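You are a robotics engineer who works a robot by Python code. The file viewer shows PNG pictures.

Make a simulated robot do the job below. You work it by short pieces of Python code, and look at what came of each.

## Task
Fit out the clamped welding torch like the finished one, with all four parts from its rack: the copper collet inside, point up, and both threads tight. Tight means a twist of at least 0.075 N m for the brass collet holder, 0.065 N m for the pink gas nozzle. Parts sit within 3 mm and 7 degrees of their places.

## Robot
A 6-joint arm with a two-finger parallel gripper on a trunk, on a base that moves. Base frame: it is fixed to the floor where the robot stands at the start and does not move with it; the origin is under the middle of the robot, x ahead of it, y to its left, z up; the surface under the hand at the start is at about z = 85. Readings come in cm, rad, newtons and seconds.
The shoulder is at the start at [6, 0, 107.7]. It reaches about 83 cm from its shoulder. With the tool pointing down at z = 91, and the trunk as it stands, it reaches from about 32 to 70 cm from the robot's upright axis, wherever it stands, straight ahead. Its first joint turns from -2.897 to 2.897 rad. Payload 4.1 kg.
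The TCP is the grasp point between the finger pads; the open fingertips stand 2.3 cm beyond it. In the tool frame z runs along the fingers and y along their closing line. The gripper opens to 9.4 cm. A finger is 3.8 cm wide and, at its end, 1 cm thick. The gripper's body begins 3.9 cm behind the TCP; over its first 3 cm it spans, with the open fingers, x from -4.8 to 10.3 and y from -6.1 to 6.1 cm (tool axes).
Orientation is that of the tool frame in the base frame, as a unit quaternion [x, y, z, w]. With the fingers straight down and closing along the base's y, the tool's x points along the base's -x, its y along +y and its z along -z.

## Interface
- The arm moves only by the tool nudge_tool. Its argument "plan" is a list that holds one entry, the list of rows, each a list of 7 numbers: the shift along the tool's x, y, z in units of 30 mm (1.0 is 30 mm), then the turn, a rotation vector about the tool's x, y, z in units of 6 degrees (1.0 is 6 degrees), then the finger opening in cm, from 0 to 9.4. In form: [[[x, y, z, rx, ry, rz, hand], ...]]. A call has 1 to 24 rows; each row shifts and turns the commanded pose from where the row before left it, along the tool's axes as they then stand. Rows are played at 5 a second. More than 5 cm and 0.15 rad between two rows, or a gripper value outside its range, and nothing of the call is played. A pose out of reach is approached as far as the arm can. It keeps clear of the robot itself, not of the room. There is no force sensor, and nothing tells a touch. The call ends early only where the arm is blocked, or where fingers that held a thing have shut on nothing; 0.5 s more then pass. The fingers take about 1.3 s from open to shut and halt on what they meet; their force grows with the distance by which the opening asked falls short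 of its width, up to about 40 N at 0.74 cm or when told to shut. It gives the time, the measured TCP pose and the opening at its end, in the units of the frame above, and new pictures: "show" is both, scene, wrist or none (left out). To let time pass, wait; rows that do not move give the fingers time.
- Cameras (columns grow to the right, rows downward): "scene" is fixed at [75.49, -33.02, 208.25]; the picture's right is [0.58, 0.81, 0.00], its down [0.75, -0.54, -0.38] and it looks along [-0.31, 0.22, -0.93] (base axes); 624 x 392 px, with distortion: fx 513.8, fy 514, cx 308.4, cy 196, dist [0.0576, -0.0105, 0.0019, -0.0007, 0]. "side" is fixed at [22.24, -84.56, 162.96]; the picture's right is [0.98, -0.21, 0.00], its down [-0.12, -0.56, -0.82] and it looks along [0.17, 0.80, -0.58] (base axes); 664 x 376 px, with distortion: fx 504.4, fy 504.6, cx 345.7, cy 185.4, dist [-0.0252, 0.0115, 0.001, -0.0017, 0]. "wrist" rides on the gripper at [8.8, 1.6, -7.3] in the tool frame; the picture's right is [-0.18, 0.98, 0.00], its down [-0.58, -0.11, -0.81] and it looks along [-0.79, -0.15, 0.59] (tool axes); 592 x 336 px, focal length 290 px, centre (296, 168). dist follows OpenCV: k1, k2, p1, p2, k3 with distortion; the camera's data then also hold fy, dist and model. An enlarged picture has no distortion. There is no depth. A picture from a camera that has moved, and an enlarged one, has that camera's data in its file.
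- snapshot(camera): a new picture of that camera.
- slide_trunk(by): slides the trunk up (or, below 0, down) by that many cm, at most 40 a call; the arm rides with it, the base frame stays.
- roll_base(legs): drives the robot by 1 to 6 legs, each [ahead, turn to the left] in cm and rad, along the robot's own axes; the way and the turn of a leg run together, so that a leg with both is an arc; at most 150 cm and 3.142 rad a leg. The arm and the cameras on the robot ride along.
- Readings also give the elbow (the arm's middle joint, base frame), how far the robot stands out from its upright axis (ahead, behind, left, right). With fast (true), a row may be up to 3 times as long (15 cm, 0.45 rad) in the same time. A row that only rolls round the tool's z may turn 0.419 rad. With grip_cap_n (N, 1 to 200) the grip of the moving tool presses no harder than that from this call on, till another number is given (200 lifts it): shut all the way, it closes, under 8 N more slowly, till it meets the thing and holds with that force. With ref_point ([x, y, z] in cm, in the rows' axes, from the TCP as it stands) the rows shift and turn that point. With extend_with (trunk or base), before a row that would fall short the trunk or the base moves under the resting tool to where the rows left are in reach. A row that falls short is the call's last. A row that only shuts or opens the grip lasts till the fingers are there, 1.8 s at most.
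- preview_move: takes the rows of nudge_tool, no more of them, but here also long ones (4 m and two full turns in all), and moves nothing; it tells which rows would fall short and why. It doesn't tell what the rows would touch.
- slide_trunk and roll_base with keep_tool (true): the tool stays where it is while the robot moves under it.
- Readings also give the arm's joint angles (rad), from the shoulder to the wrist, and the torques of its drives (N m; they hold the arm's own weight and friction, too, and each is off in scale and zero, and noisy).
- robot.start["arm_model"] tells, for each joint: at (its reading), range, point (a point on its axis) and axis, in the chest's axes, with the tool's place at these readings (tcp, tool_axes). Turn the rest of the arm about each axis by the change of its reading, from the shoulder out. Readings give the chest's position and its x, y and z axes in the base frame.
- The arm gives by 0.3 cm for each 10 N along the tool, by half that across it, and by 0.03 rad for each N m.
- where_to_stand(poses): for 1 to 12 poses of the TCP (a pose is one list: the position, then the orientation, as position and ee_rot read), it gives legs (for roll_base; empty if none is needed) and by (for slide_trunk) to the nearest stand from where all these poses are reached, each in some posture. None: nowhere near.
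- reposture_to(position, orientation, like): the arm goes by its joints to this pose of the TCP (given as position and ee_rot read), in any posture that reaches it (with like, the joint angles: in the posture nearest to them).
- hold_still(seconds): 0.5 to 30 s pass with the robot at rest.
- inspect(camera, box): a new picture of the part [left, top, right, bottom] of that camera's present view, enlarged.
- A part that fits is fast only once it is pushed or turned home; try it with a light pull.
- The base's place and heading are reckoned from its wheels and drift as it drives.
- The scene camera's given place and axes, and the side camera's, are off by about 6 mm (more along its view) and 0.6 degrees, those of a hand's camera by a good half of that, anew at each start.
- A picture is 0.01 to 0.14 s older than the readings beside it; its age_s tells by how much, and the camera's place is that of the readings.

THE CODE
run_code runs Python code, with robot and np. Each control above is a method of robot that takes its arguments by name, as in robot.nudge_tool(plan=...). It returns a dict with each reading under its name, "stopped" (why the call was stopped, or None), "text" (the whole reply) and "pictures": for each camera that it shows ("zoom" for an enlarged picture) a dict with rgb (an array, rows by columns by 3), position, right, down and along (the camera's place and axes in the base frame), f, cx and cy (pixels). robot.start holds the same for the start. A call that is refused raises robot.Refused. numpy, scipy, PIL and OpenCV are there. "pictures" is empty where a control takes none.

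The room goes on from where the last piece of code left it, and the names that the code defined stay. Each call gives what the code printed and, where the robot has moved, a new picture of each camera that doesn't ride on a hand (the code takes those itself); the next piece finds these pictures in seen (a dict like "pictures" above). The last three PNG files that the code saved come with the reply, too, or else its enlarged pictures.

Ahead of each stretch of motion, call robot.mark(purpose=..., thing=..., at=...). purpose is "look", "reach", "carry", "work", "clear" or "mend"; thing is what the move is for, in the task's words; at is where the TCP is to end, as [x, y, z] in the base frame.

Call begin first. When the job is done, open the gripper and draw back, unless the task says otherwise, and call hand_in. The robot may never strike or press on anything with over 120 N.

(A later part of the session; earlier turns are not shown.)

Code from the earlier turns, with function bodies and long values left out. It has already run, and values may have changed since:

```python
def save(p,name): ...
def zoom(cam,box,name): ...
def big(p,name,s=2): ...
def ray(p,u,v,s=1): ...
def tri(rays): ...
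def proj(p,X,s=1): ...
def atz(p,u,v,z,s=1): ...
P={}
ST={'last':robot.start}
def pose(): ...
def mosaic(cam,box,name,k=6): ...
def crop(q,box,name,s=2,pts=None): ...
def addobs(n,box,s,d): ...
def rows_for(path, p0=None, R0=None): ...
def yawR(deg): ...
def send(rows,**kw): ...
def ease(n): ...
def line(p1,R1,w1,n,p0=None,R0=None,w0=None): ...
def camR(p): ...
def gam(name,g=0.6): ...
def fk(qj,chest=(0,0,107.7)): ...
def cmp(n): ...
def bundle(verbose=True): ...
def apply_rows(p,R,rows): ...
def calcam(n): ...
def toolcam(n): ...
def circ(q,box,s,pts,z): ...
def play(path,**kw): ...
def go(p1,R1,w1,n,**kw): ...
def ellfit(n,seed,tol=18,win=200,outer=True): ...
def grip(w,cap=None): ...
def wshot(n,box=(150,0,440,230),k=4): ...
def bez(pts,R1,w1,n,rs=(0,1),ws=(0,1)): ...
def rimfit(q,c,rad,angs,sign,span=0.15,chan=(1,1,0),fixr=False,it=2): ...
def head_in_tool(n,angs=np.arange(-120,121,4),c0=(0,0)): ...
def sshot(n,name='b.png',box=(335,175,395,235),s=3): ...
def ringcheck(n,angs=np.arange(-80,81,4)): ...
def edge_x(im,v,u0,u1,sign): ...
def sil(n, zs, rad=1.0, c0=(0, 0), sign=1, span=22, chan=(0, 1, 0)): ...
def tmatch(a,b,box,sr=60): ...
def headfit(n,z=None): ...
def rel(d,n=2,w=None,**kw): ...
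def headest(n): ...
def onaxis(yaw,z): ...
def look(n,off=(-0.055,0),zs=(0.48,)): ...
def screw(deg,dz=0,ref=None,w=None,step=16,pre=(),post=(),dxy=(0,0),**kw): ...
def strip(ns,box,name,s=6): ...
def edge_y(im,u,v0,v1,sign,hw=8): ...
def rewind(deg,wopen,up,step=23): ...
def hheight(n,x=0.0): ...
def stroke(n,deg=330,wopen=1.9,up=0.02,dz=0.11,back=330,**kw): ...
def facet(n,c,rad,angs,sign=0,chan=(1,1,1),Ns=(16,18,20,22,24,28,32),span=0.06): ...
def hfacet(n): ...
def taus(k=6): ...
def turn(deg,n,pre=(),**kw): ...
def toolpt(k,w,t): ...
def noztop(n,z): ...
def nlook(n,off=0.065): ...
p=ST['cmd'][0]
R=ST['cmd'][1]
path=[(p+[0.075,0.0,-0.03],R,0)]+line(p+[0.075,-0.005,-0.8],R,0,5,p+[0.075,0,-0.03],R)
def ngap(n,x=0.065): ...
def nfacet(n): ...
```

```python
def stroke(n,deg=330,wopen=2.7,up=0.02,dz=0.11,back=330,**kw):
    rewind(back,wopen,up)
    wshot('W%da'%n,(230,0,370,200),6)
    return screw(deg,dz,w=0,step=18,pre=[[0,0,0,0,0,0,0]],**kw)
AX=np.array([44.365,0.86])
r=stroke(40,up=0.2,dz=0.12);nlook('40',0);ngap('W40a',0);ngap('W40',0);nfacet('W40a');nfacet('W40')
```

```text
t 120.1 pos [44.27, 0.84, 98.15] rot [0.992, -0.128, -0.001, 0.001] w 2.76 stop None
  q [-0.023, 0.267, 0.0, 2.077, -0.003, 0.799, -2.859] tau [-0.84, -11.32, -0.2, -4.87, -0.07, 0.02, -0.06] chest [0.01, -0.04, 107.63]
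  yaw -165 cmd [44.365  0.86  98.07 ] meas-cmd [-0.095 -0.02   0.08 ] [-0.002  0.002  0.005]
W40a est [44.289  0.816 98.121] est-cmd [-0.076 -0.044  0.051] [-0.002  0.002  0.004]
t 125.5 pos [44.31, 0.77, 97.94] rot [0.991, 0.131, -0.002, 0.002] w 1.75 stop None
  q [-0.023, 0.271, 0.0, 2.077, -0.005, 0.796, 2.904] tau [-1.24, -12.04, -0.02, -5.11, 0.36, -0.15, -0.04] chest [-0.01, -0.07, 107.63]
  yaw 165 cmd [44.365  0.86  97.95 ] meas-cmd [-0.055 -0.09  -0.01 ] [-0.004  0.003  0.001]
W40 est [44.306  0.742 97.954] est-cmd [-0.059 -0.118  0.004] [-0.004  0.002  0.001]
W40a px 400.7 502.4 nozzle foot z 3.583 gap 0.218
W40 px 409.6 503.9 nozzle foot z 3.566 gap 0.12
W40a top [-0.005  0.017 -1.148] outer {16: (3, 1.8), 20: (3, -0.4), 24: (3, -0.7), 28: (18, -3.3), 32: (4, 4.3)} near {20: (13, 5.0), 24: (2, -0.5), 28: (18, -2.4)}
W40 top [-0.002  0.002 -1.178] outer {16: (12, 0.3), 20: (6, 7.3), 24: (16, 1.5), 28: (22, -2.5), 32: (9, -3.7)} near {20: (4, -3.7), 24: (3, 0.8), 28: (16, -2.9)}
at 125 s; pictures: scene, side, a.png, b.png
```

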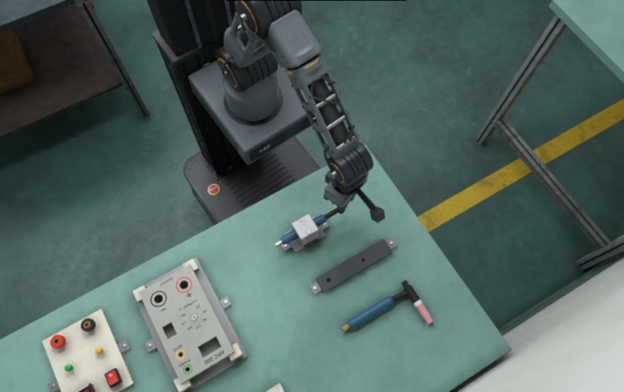

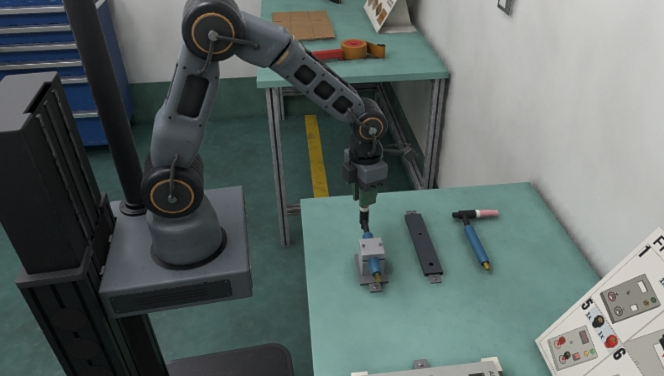

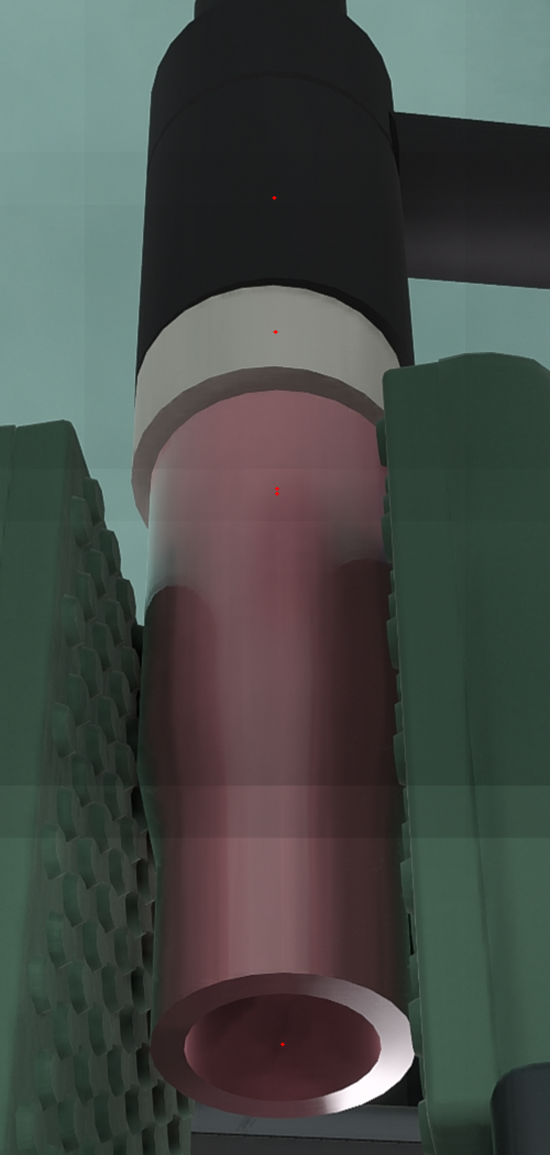

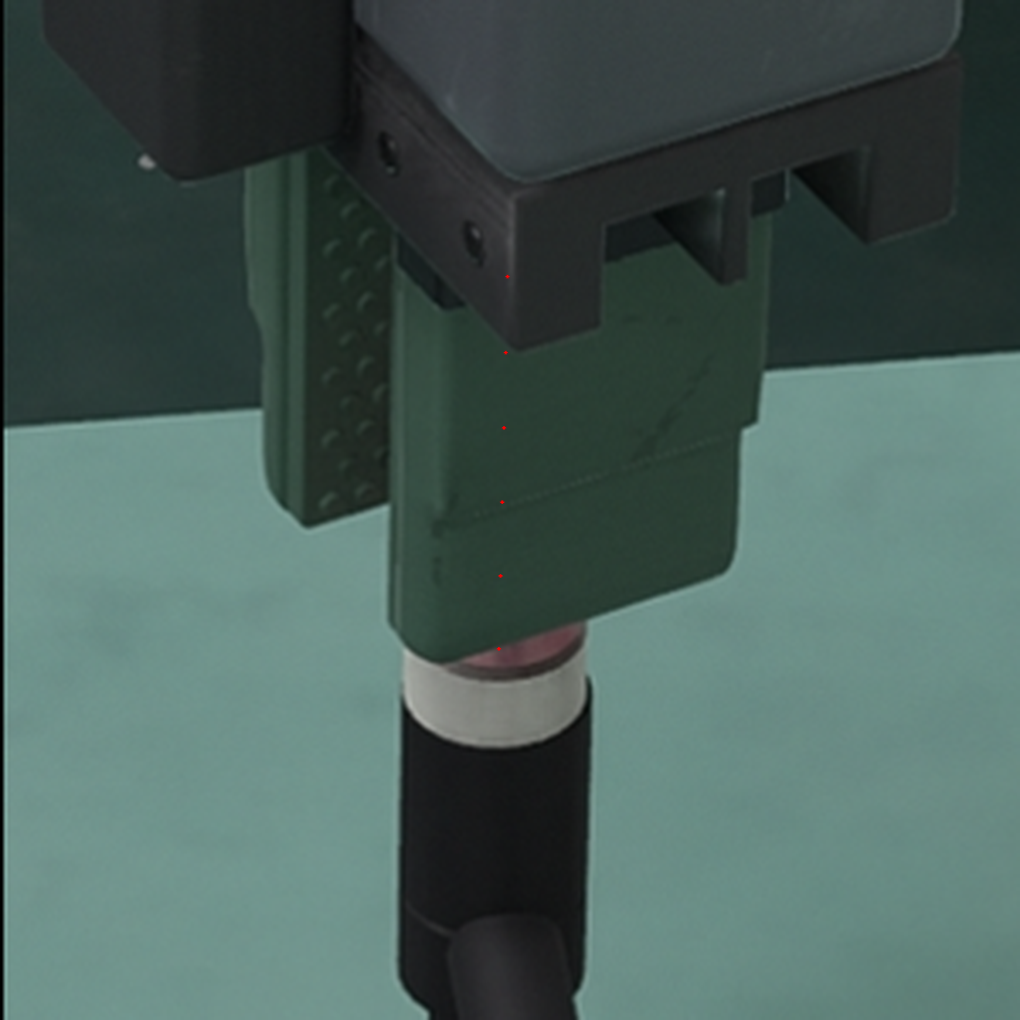

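```python
AX=np.array([44.365,0.84])
r=stroke(41,up=0.0,dz=0.13);nlook('41',0);ngap('W41a',0);ngap('W41',0);nfacet('W41a');nfacet('W41')
```

```text
t 129.6 pos [44.38, 0.74, 98.06] rot [0.992, -0.129, 0.0, 0.0] w 2.75 stop None
  q [-0.021, 0.271, 0.0, 2.077, -0.003, 0.794, -2.861] tau [-0.73, -11.29, -0.23, -4.88, -0.03, 0.01, -0.01] chest [-0.0, -0.05, 107.63]
  yaw -165 cmd [44.365  0.84  97.95 ] meas-cmd [ 0.015 -0.1    0.11 ] [-0.    -0.     0.003]
W41a est [44.345  0.765 98.047] est-cmd [-0.02  -0.075  0.097] [-0.002 -0.001  0.003]
t 135.0 pos [44.31, 0.75, 98.01] rot [0.991, 0.131, 0.001, -0.001] w 1.75 stop None
  q [-0.019, 0.271, 0.0, 2.08, 0.005, 0.787, 2.894] tau [0.57, -11.57, -0.22, -4.19, -0.23, 0.38, 0.0] chest [0.03, -0.02, 107.63]
  yaw 165 cmd [44.365  0.84  97.82 ] meas-cmd [-0.055 -0.09   0.19 ] [ 0.002 -0.002  0.001]
W41 est [44.36   0.782 97.953] est-cmd [-0.005 -0.058  0.133] [ 0.003 -0.003  0.001]
W41a px 422.1 513.4 nozzle foot z 3.455 gap 0.072
W41 px 427.4 511.0 nozzle foot z 3.483 gap -0.022
W41a top [ 0.002 -0.005 -1.203] outer {16: (3, 0.3), 20: (5, 7.2), 24: (6, -4.5), 28: (21, 6.2), 32: (3, 2.0)} near {20: (11, 6.0), 24: (3, 0.3), 28: (9, -6.0)}
W41 top [-0.004  0.01  -1.199] outer {16: (5, 9.3), 20: (8, -8.0), 24: (5, 2.0), 28: (8, -6.3), 32: (3, 1.1)} near {20: (3, -4.3), 24: (1, -7.3), 28: (15, 5.5)}
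at 135 s; pictures: scene, side, a.png, b.png
```

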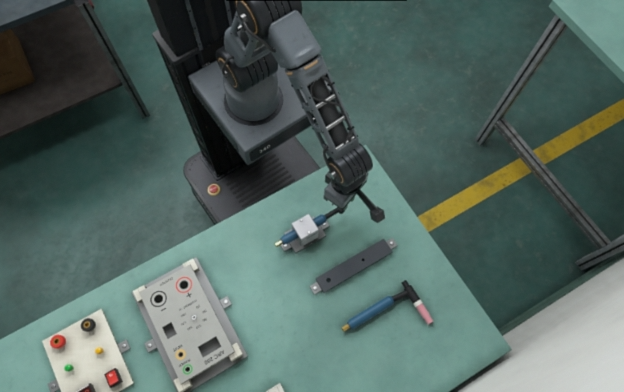

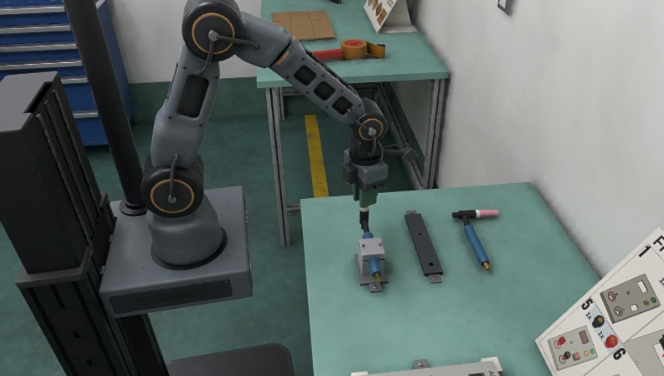

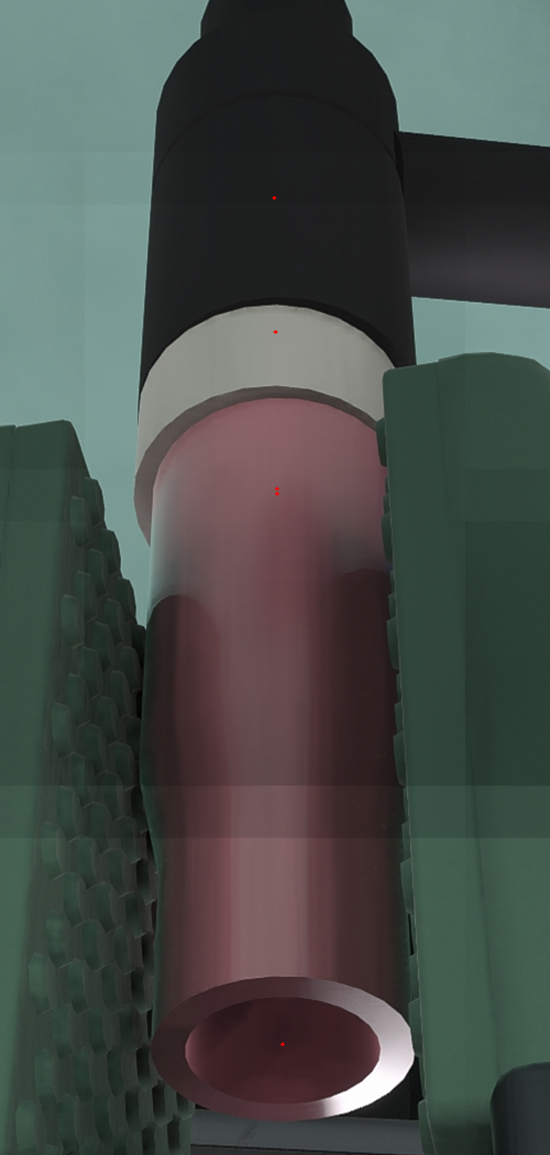

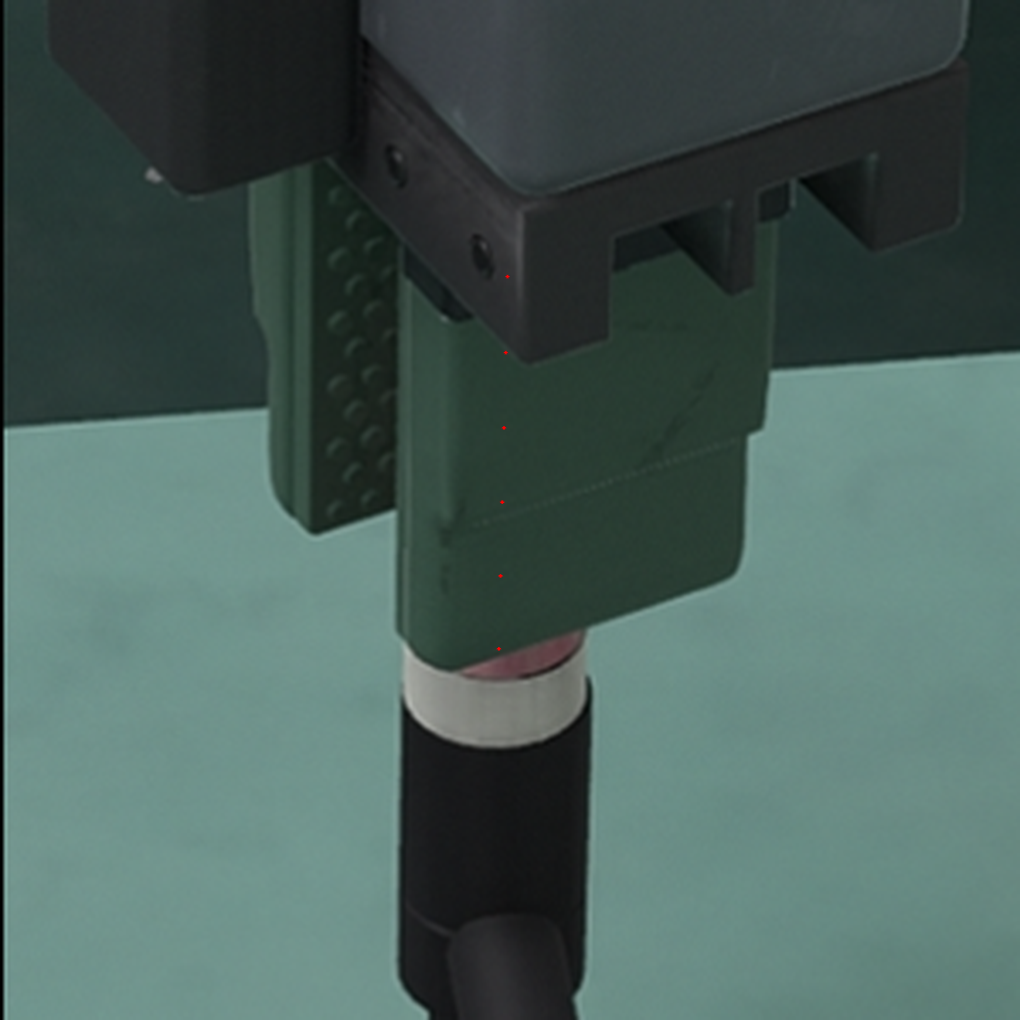

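```python
AX=np.array([44.355,0.85])
r=rewind(165,2.7,0.02)
wshot('W42a',(230,0,370,200),6);ngap('W42a',0);nfacet('W42a')
r=turn(45,7,pre=[[0,0,0,0,0,0,0]],grip_cap_n=17)
nlook('42',0);ngap('W42',0);nfacet('W42')
```

```text
t 137.6 pos [44.22, 0.85, 97.73] rot [-0.003, 1.0, 0.001, 0.0] w 2.74 stop None
  q [-0.021, 0.271, 0.0, 2.084, 0.002, 0.787, 0.014] tau [-0.58, -11.88, -0.23, -4.82, -0.1, 0.14, -0.03] chest [0.01, -0.04, 107.63]
  yaw 0 cmd [44.355  0.85  97.84 ] meas-cmd [-0.135  0.    -0.11 ] [ 0.002 -0.     0.006]
W42a est [44.288  0.876 97.753] est-cmd [-0.067  0.026 -0.087] [0.001 0.    0.006]
W42a px 431.8 521.8 nozzle foot z 3.357 gap 0.047
W42a top [ 0.003 -0.01  -1.289] outer {16: (2, 7.0), 20: (5, 8.4), 24: (4, -5.7), 28: (21, 3.8), 32: (7, 0.2)} near {20: (3, -2.1), 24: (4, -3.4), 28: (15, 4.8)}
t 141.0 pos [44.25, 0.87, 97.71] rot [0.38, 0.925, 0.0, -0.001] w 1.69 stop None
  q [-0.021, 0.272, 0.0, 2.082, 0.003, 0.789, 0.799] tau [0.99, -13.68, 0.33, -7.41, -0.23, -0.16, -0.16] chest [0.02, -0.03, 107.62]
W42 est [44.291  0.936 97.833] est-cmd [-0.064  0.086 -0.007] [0.001 0.001 0.005]
W42 px 433.9 524.4 nozzle foot z 3.328 gap 0.051
W42 top [-0.004  0.02  -1.3  ] outer {16: (7, -6.7), 20: (6, 6.0), 24: (1, -6.6), 28: (18, 3.8), 32: (6, 1.9)} near {20: (7, -0.9), 24: (6, -5.6), 28: (11, 4.3)}
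at 141 s; pictures: scene, side, a.png, b.png
```

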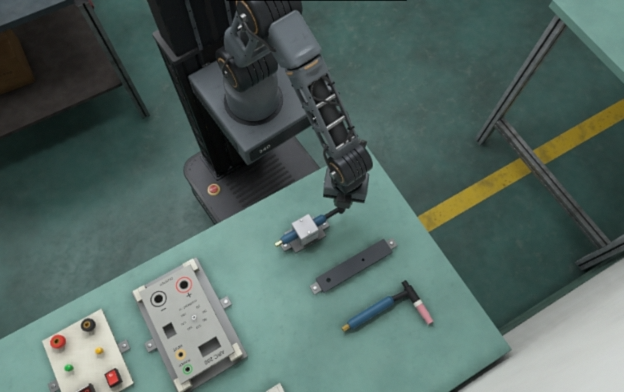

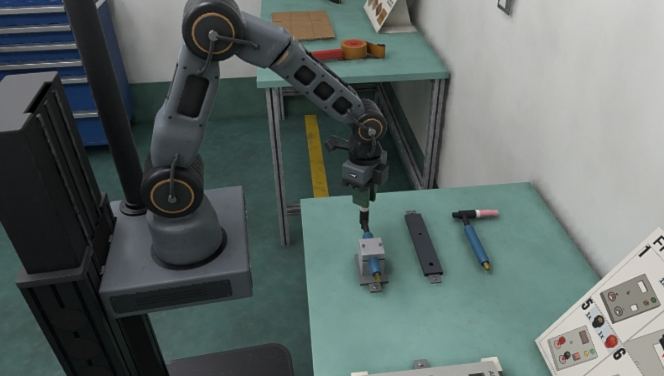

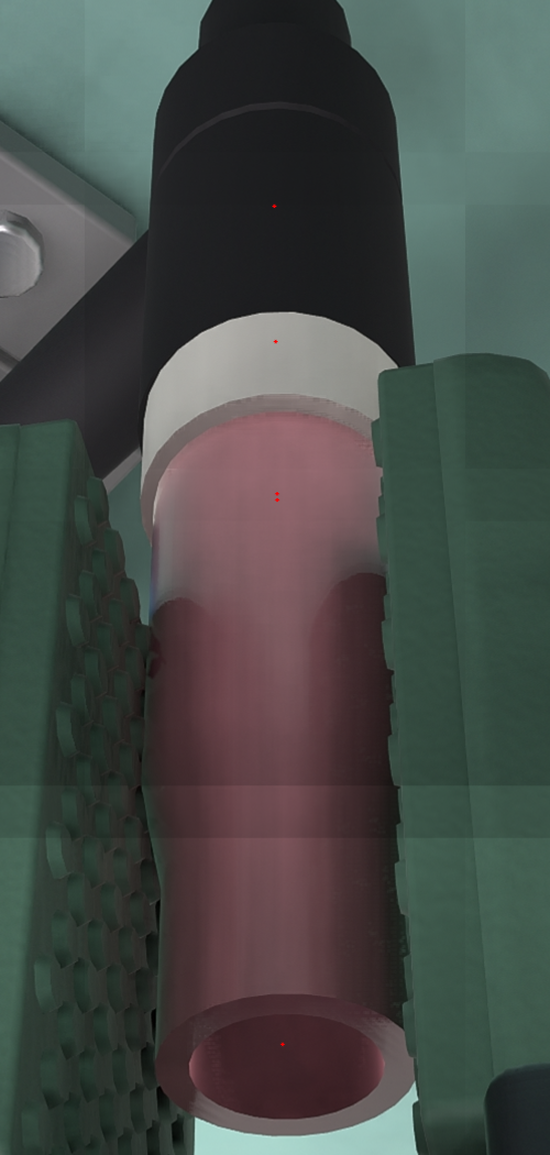

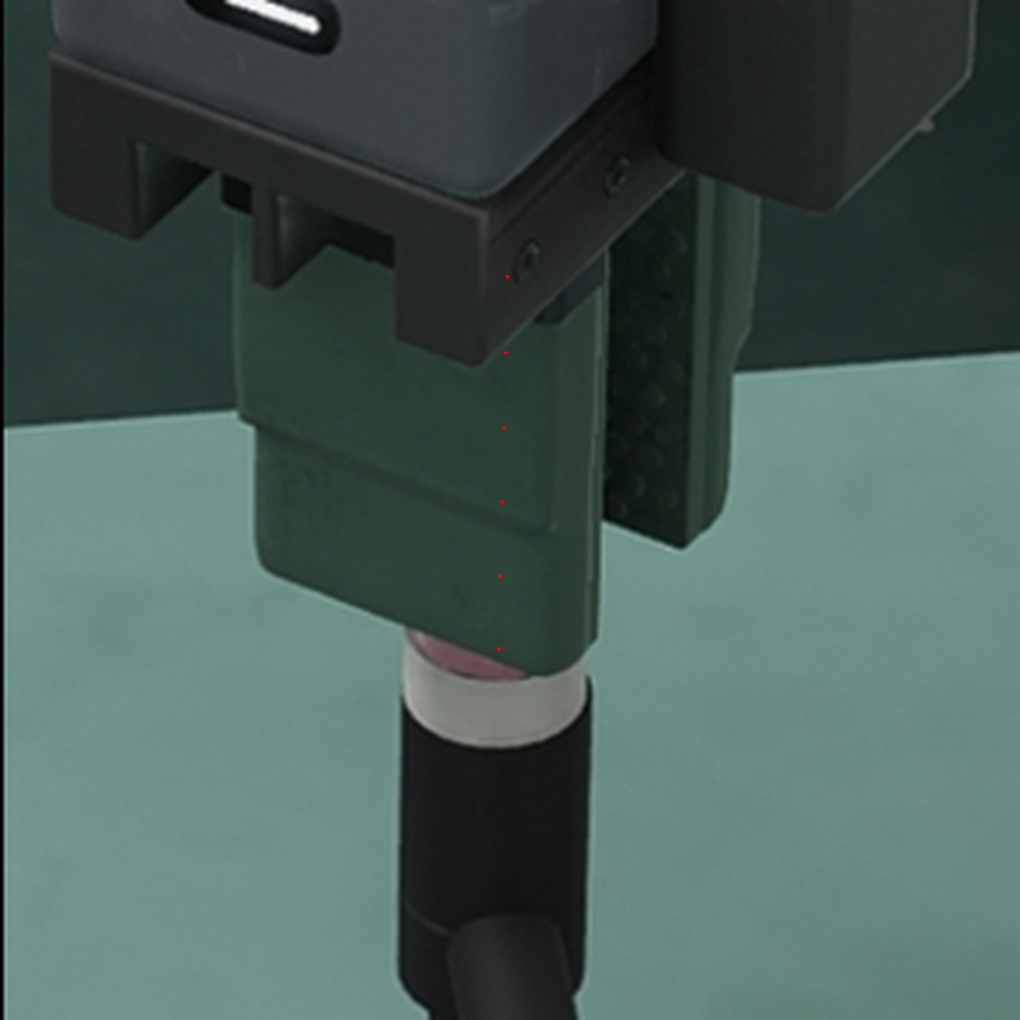

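```python
r=screw(58,0.09,step=8,dxy=(-0.015,0.015))
nlook('43',0);ngap('W43',0);nfacet('W43')
```

```text
t 143.0 pos [44.28, 0.86, 97.78] rot [0.78, 0.625, 0.001, 0.0] w 1.69 stop None
  q [-0.023, 0.274, 0.0, 2.08, 0.002, 0.785, 1.812] tau [0.55, -13.65, 0.04, -5.48, -0.25, 0.26, 0.01] chest [0.04, -0.02, 107.63]
  yaw 103 cmd [44.34   0.865 97.75 ] meas-cmd [-0.06  -0.005  0.03 ] [ 0.001 -0.002  0.007]
W43 est [44.365  0.841 97.796] est-cmd [ 0.025 -0.024  0.046] [ 0.001 -0.002  0.007]
W43 px 436.5 524.7 nozzle foot z 3.325 gap 0.021
W43 top [-0.003  0.019 -1.298] outer {16: (8, -8.5), 20: (10, 6.8), 24: (3, 5.8), 28: (17, 3.9), 32: (3, 3.1)} near {20: (8, -6.5), 24: (9, 3.4), 28: (15, 4.1)}
at 143 s; pictures: scene, side, a.png, b.png
```

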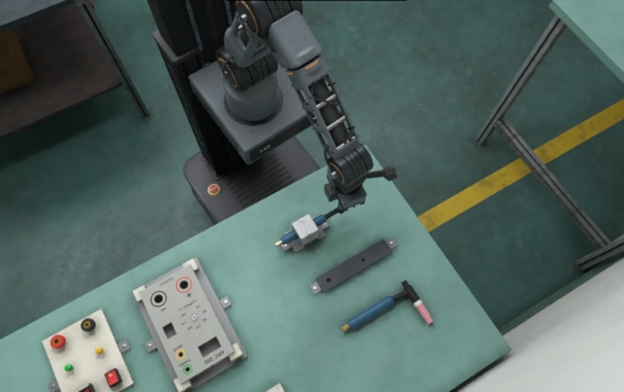

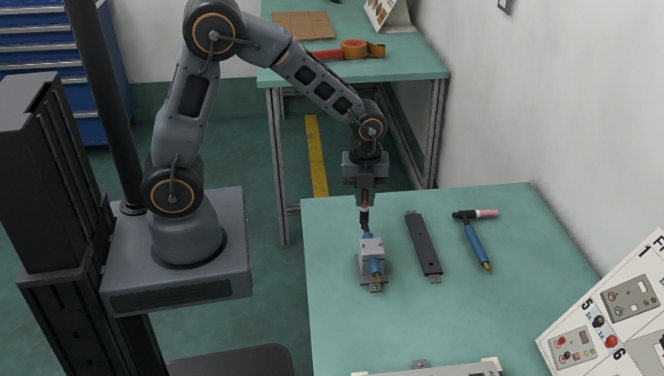

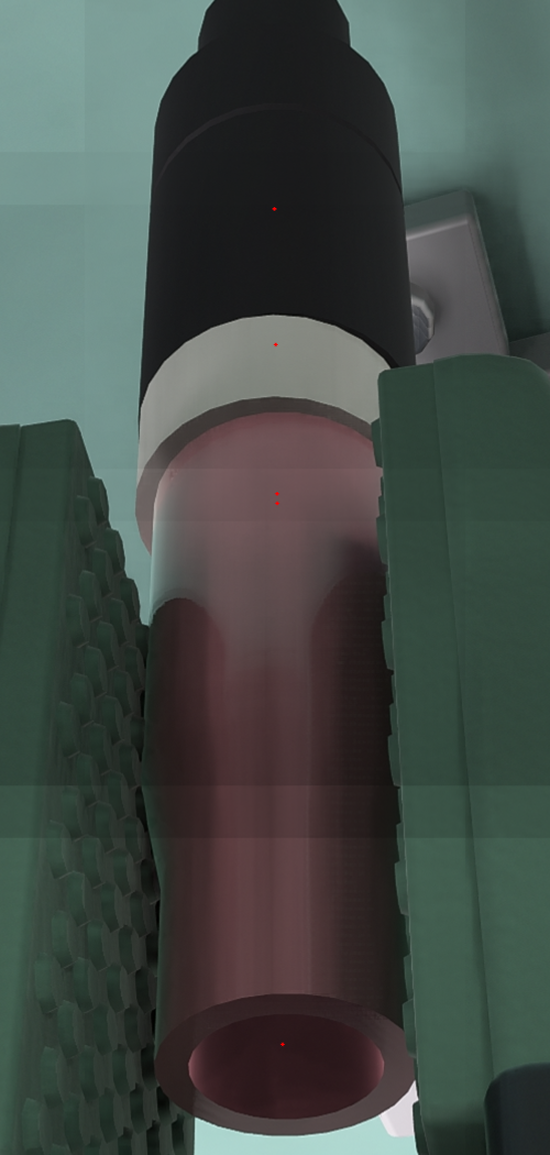

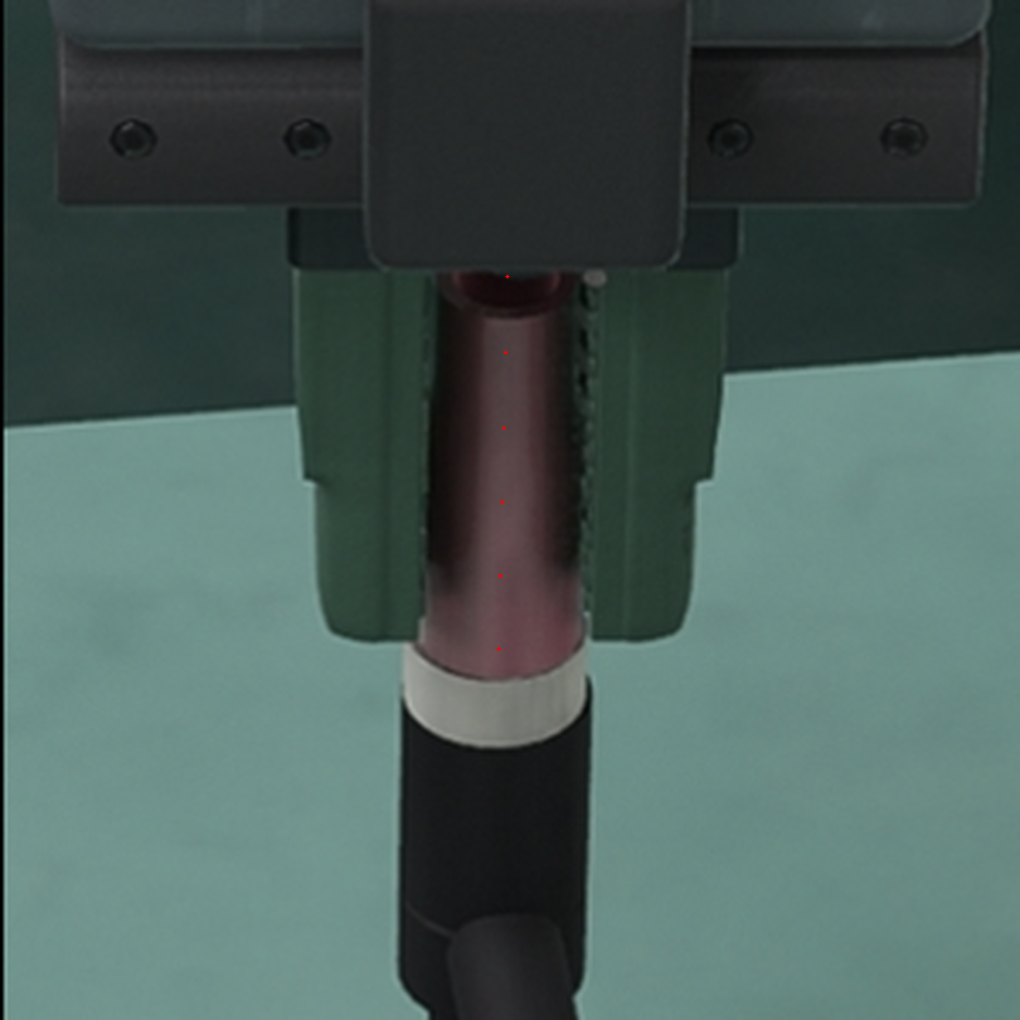

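```python
r=screw(50,0.06,step=7,dxy=(0,0.015))
nlook('44',0);ngap('W44',0);nfacet('W44')
```

```text
t 144.7 pos [44.41, 0.79, 97.86] rot [0.972, 0.237, 0.002, 0.0] w 1.71 stop None
  q [-0.021, 0.272, 0.0, 2.08, 0.002, 0.784, 2.684] tau [-0.67, -12.4, -0.26, -4.77, 0.31, 0.55, 0.08] chest [0.04, -0.06, 107.63]
  yaw 153 cmd [44.34  0.88 97.69] meas-cmd [ 0.07 -0.09  0.17] [ 0.001 -0.004  0.007]
W44 est [44.364  0.842 97.879] est-cmd [ 0.024 -0.038  0.189] [ 0.001 -0.004  0.006]
W44 px 435.4 518.6 nozzle foot z 3.394 gap -0.035
W44 top [ 0.003 -0.076 -1.131] outer {16: (42, -2.2), 20: (22, 4.2), 24: (15, 2.2), 28: (12, 2.8), 32: (33, 0.7)} near {20: (28, 4.6), 24: (33, 2.6), 28: (35, -3.8)}
at 145 s; pictures: scene, side, a.png, b.png
```

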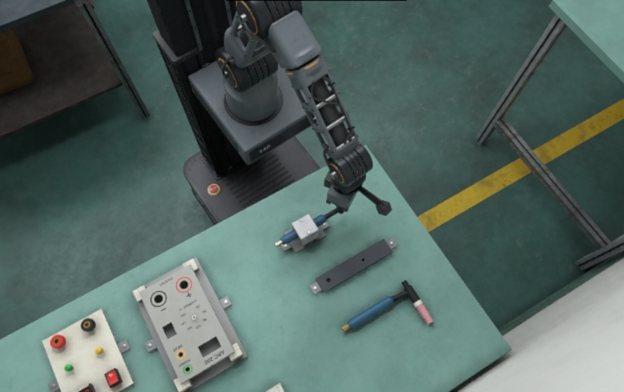

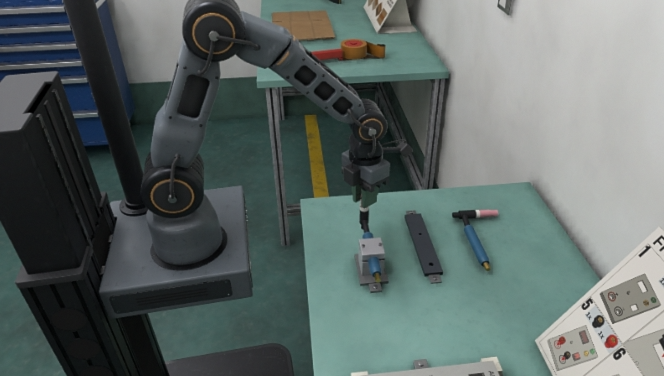

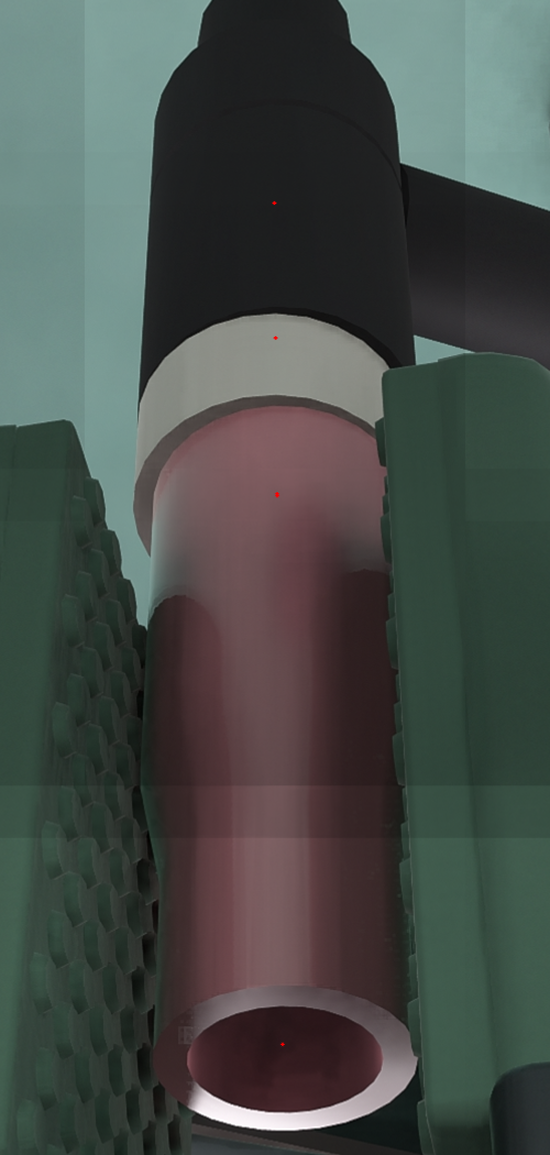

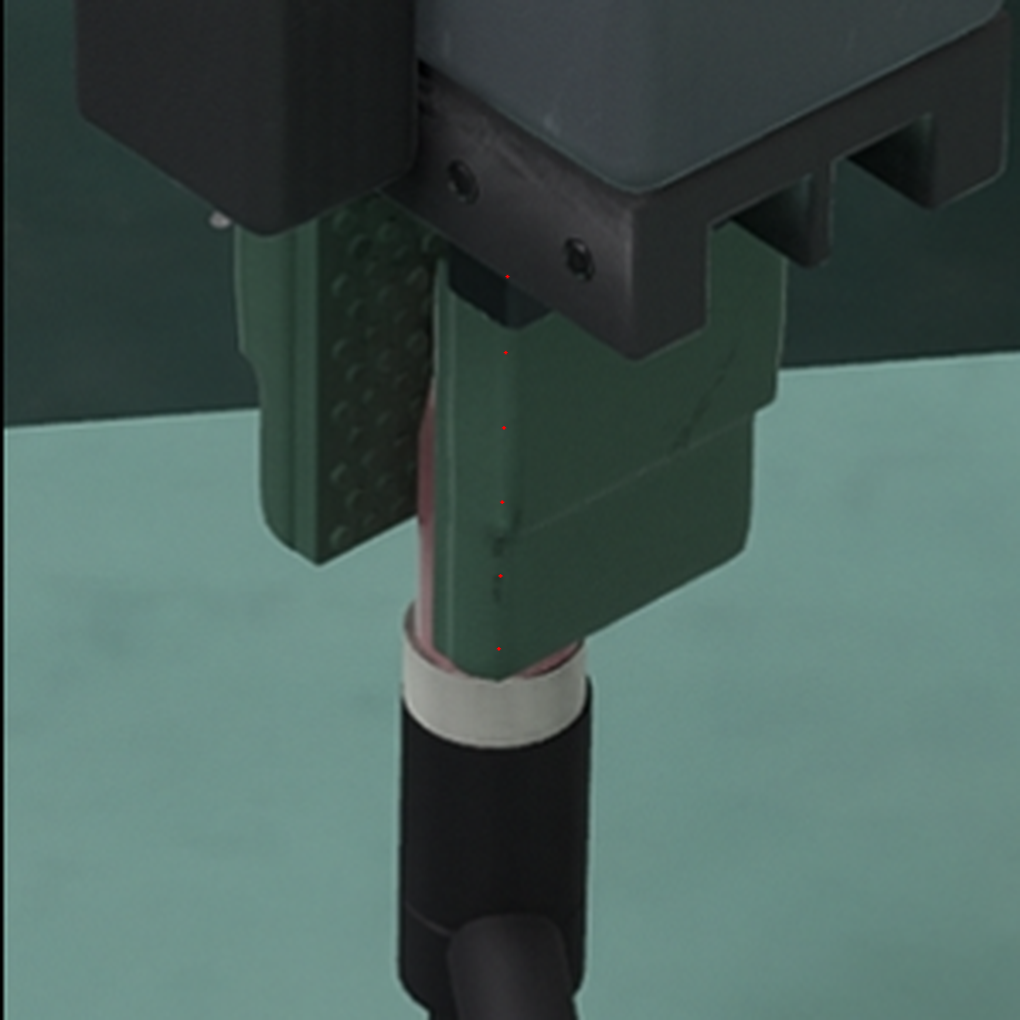

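```python
T=taus(3)
def nfacet2(n,z=-1.26):
    q=toolcam(n);c,rad,e=rimfit(q,[0,0,z],0.55,np.arange(0,360,4),1,span=0.12,chan=(1,1,1))
    print(n,c,round(rad,3),'inner',facet(n,c,rad,np.arange(-60,220,0.7),1,Ns=(20,24,28,32),span=0.04),'outer',facet(n,c,0.755,np.arange(110,225,0.7),-1,Ns=(24,28,32),span=0.04))
nfacet2('W43',-1.3);nfacet2('W44')
r=turn(7,3)
nlook('45',0);nfacet2('W45');ngap('W45',0)
```

```text
t 146.2 tau7 [0.08 0.02 0.02] mean [ -0.817 -12.443  -0.1    -4.913   0.3     0.503   0.04 ] q7 2.688
W43 [-0.012  0.02  -1.3  ] 0.548 inner {20: (3, -6.8), 24: (6, 4.3), 28: (13, 3.8), 32: (6, 4.4)} outer {24: (10, -2.8), 28: (11, 3.9), 32: (5, 4.0)}
W44 [ 0.003  0.015 -1.26 ] 0.552 inner {20: (1, 1.9), 24: (1, -1.4), 28: (13, -5.8), 32: (3, 3.7)} outer {24: (5, 1.6), 28: (17, -5.6), 32: (3, 0.3)}
t 147.1 pos [44.42, 0.78, 97.87] rot [0.984, 0.177, 0.002, -0.001] w 1.71 stop None
  q [-0.021, 0.272, 0.0, 2.08, 0.003, 0.784, 2.805] tau [-1.38, -11.8, -0.24, -3.99, 0.3, 0.43, 0.06] chest [0.03, -0.06, 107.63]
W45 est [44.386  0.821 97.855] est-cmd [ 0.046 -0.059  0.165] [ 0.003 -0.005  0.006]
W45 [ 0.012  0.01  -1.26 ] 0.549 inner {20: (0, 0.9), 24: (1, 5.5), 28: (14, -0.3), 32: (0, -0.0)} outer {24: (4, -4.7), 28: (21, 0.6), 32: (9, 3.7)}
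W45 px 435.7 518.6 nozzle foot z 3.394 gap -0.039
at 147 s; pictures: scene, side, a.png, b.png
```

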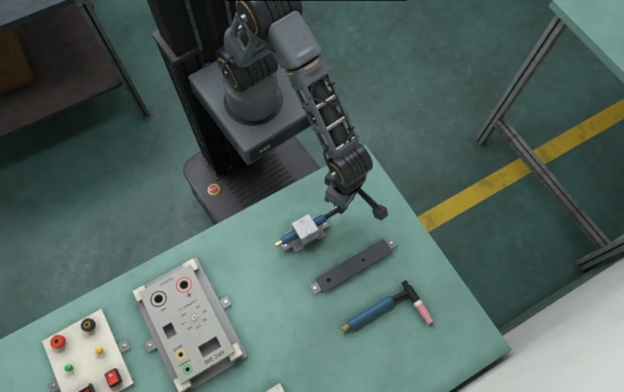

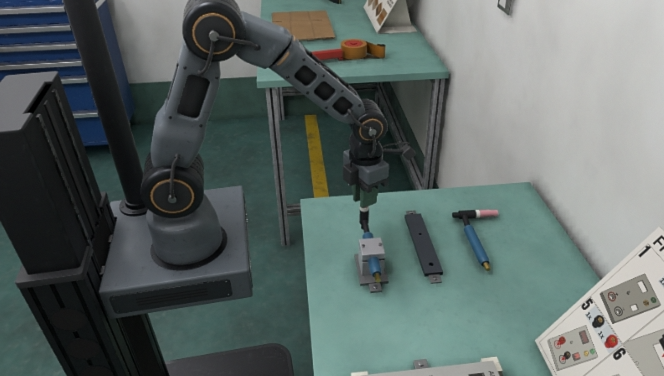

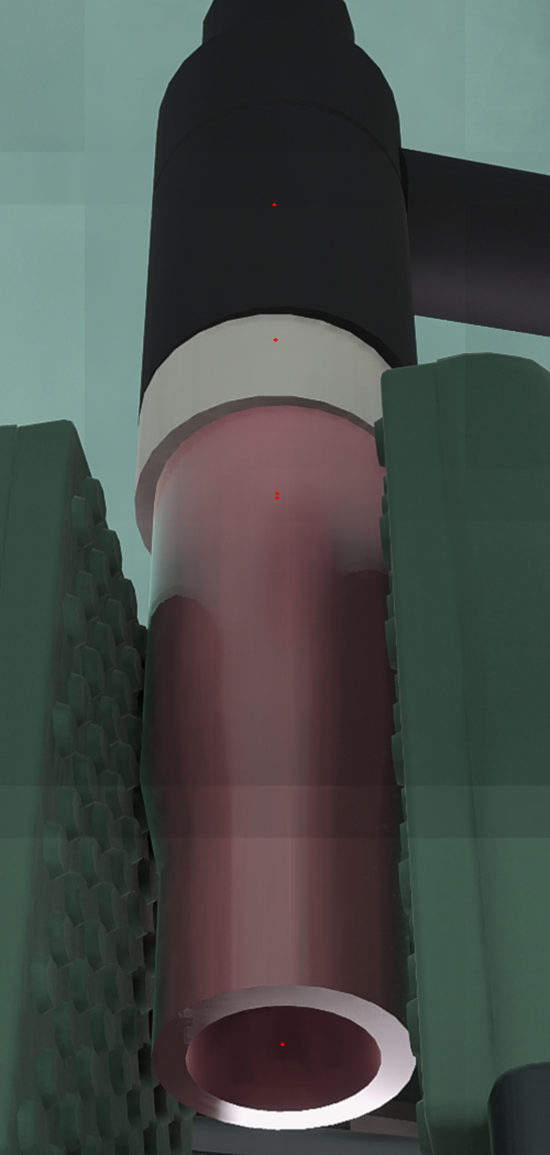

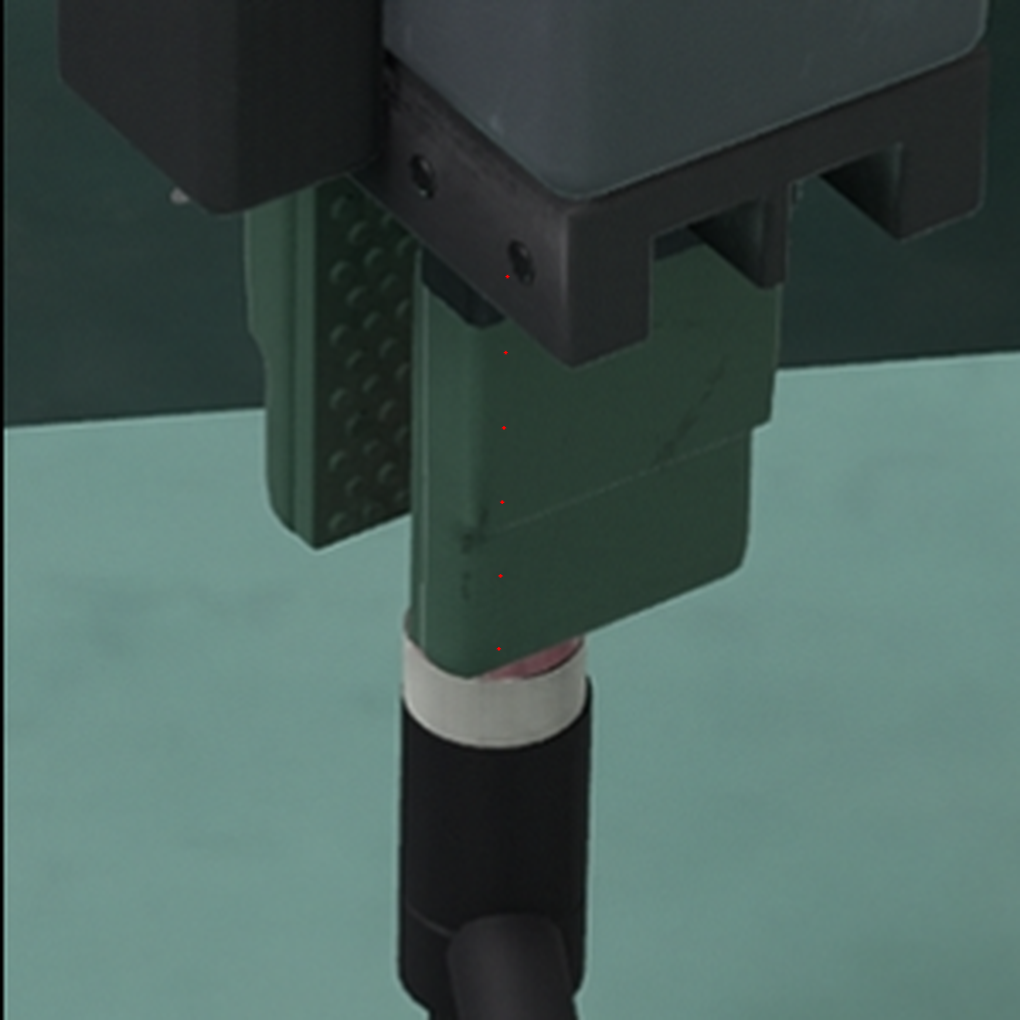

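```python
robot.mark(purpose='clear',thing='pink gas nozzle',at=[42,0.85,111])
p,R=ST['cmd']
r=grip(3.6)
r=play(bez([[p[0],p[1],105],[p[0],p[1],108],[42,p[1],111]],0,7.0,8))
q=mosaic('side',[335,175,510,290],'SF');crop(q,[0,0,1050,690],'a.png',1.2)
sshot('S46',box=(340,175,390,225),s=3.4)
q=mosaic('scene',[315,185,375,225],'CF');crop(q,[0,0,360,240],'c.png',3,pts=proj(calcam('CF'),[P['head_top']+[0,0,5.0]]))
```

```text
t 148.4 pos [44.31, 0.93, 97.72] rot [0.984, 0.176, -0.001, 0.002] w 3.63 stop None
  q [-0.026, 0.276, 0.0, 2.08, -0.007, 0.785, 2.817] tau [-0.35, -11.63, -0.06, -4.89, -0.03, 0.04, -0.06] chest [0.01, -0.04, 107.63]
  meas-cmd [-0.03  0.05  0.03] [-0.004  0.001  0.005] fk-cmd [0.047 0.019 0.124] [-0.005 -0.001  0.007]
t 150.4 pos [41.98, 0.74, 111.06] rot [0.984, 0.177, 0.001, 0.0] w 6.98 stop None
  q [-0.021, 0.0, 0.0, 1.979, 0.0, 1.161, 2.808] tau [-0.07, -8.52, -0.12, -6.09, 0.04, 0.16, -0.1] chest [-0.0, -0.05, 107.63]
  meas-cmd [-0.02 -0.14  0.06] [ 0.    -0.002  0.007] fk-cmd [ 0.005 -0.136  0.189] [-0.    -0.002  0.006]
at 150 s; pictures: scene, side, a.png, b.png, c.png
```

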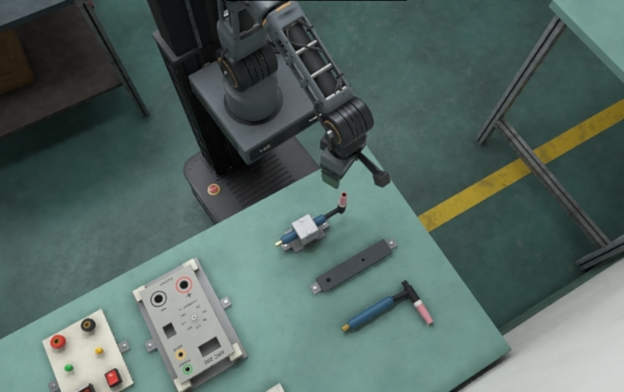

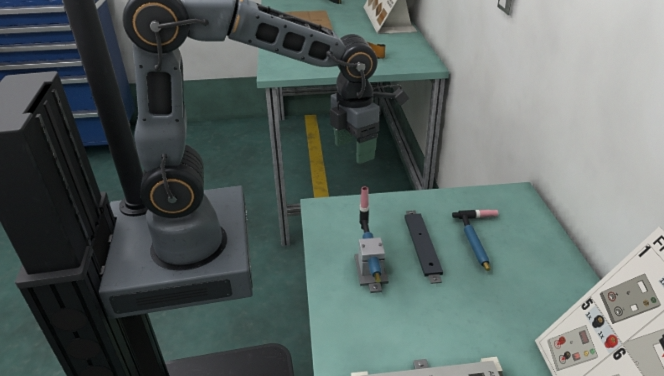

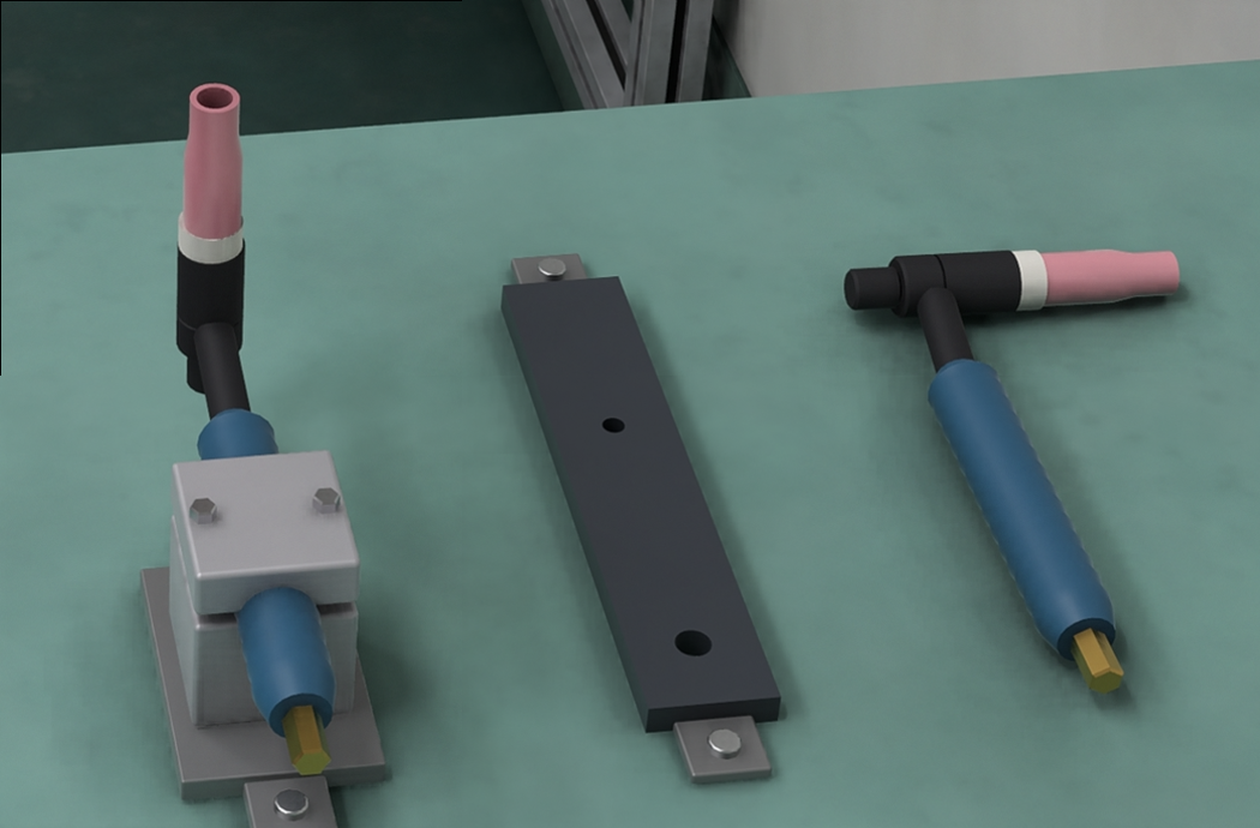

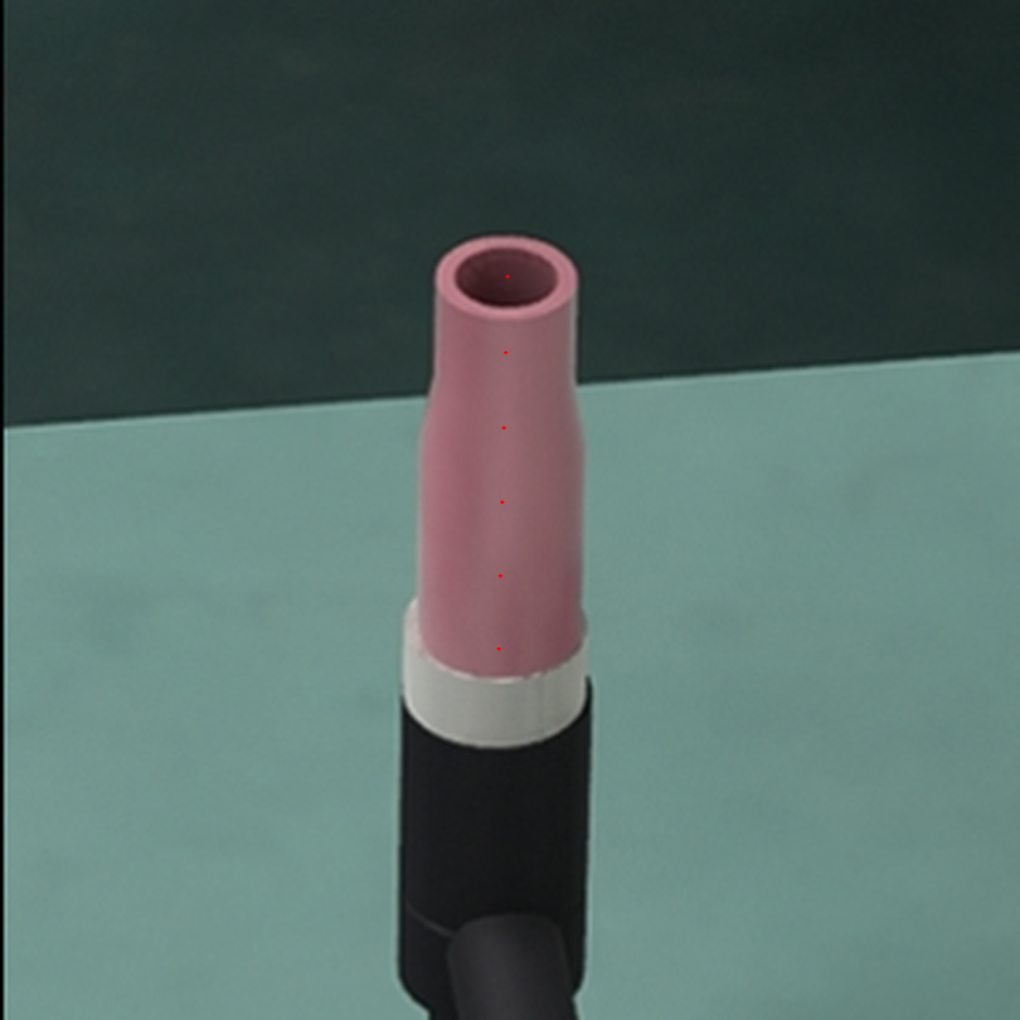

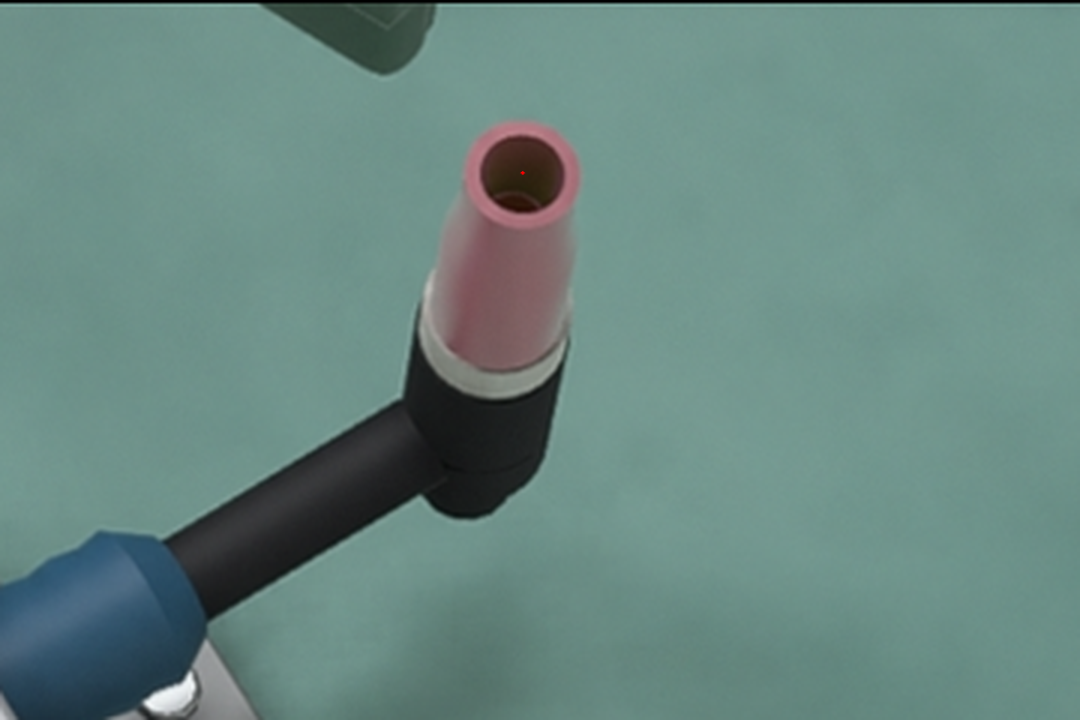

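Request:
hand_in()

```text
Handed in.
```

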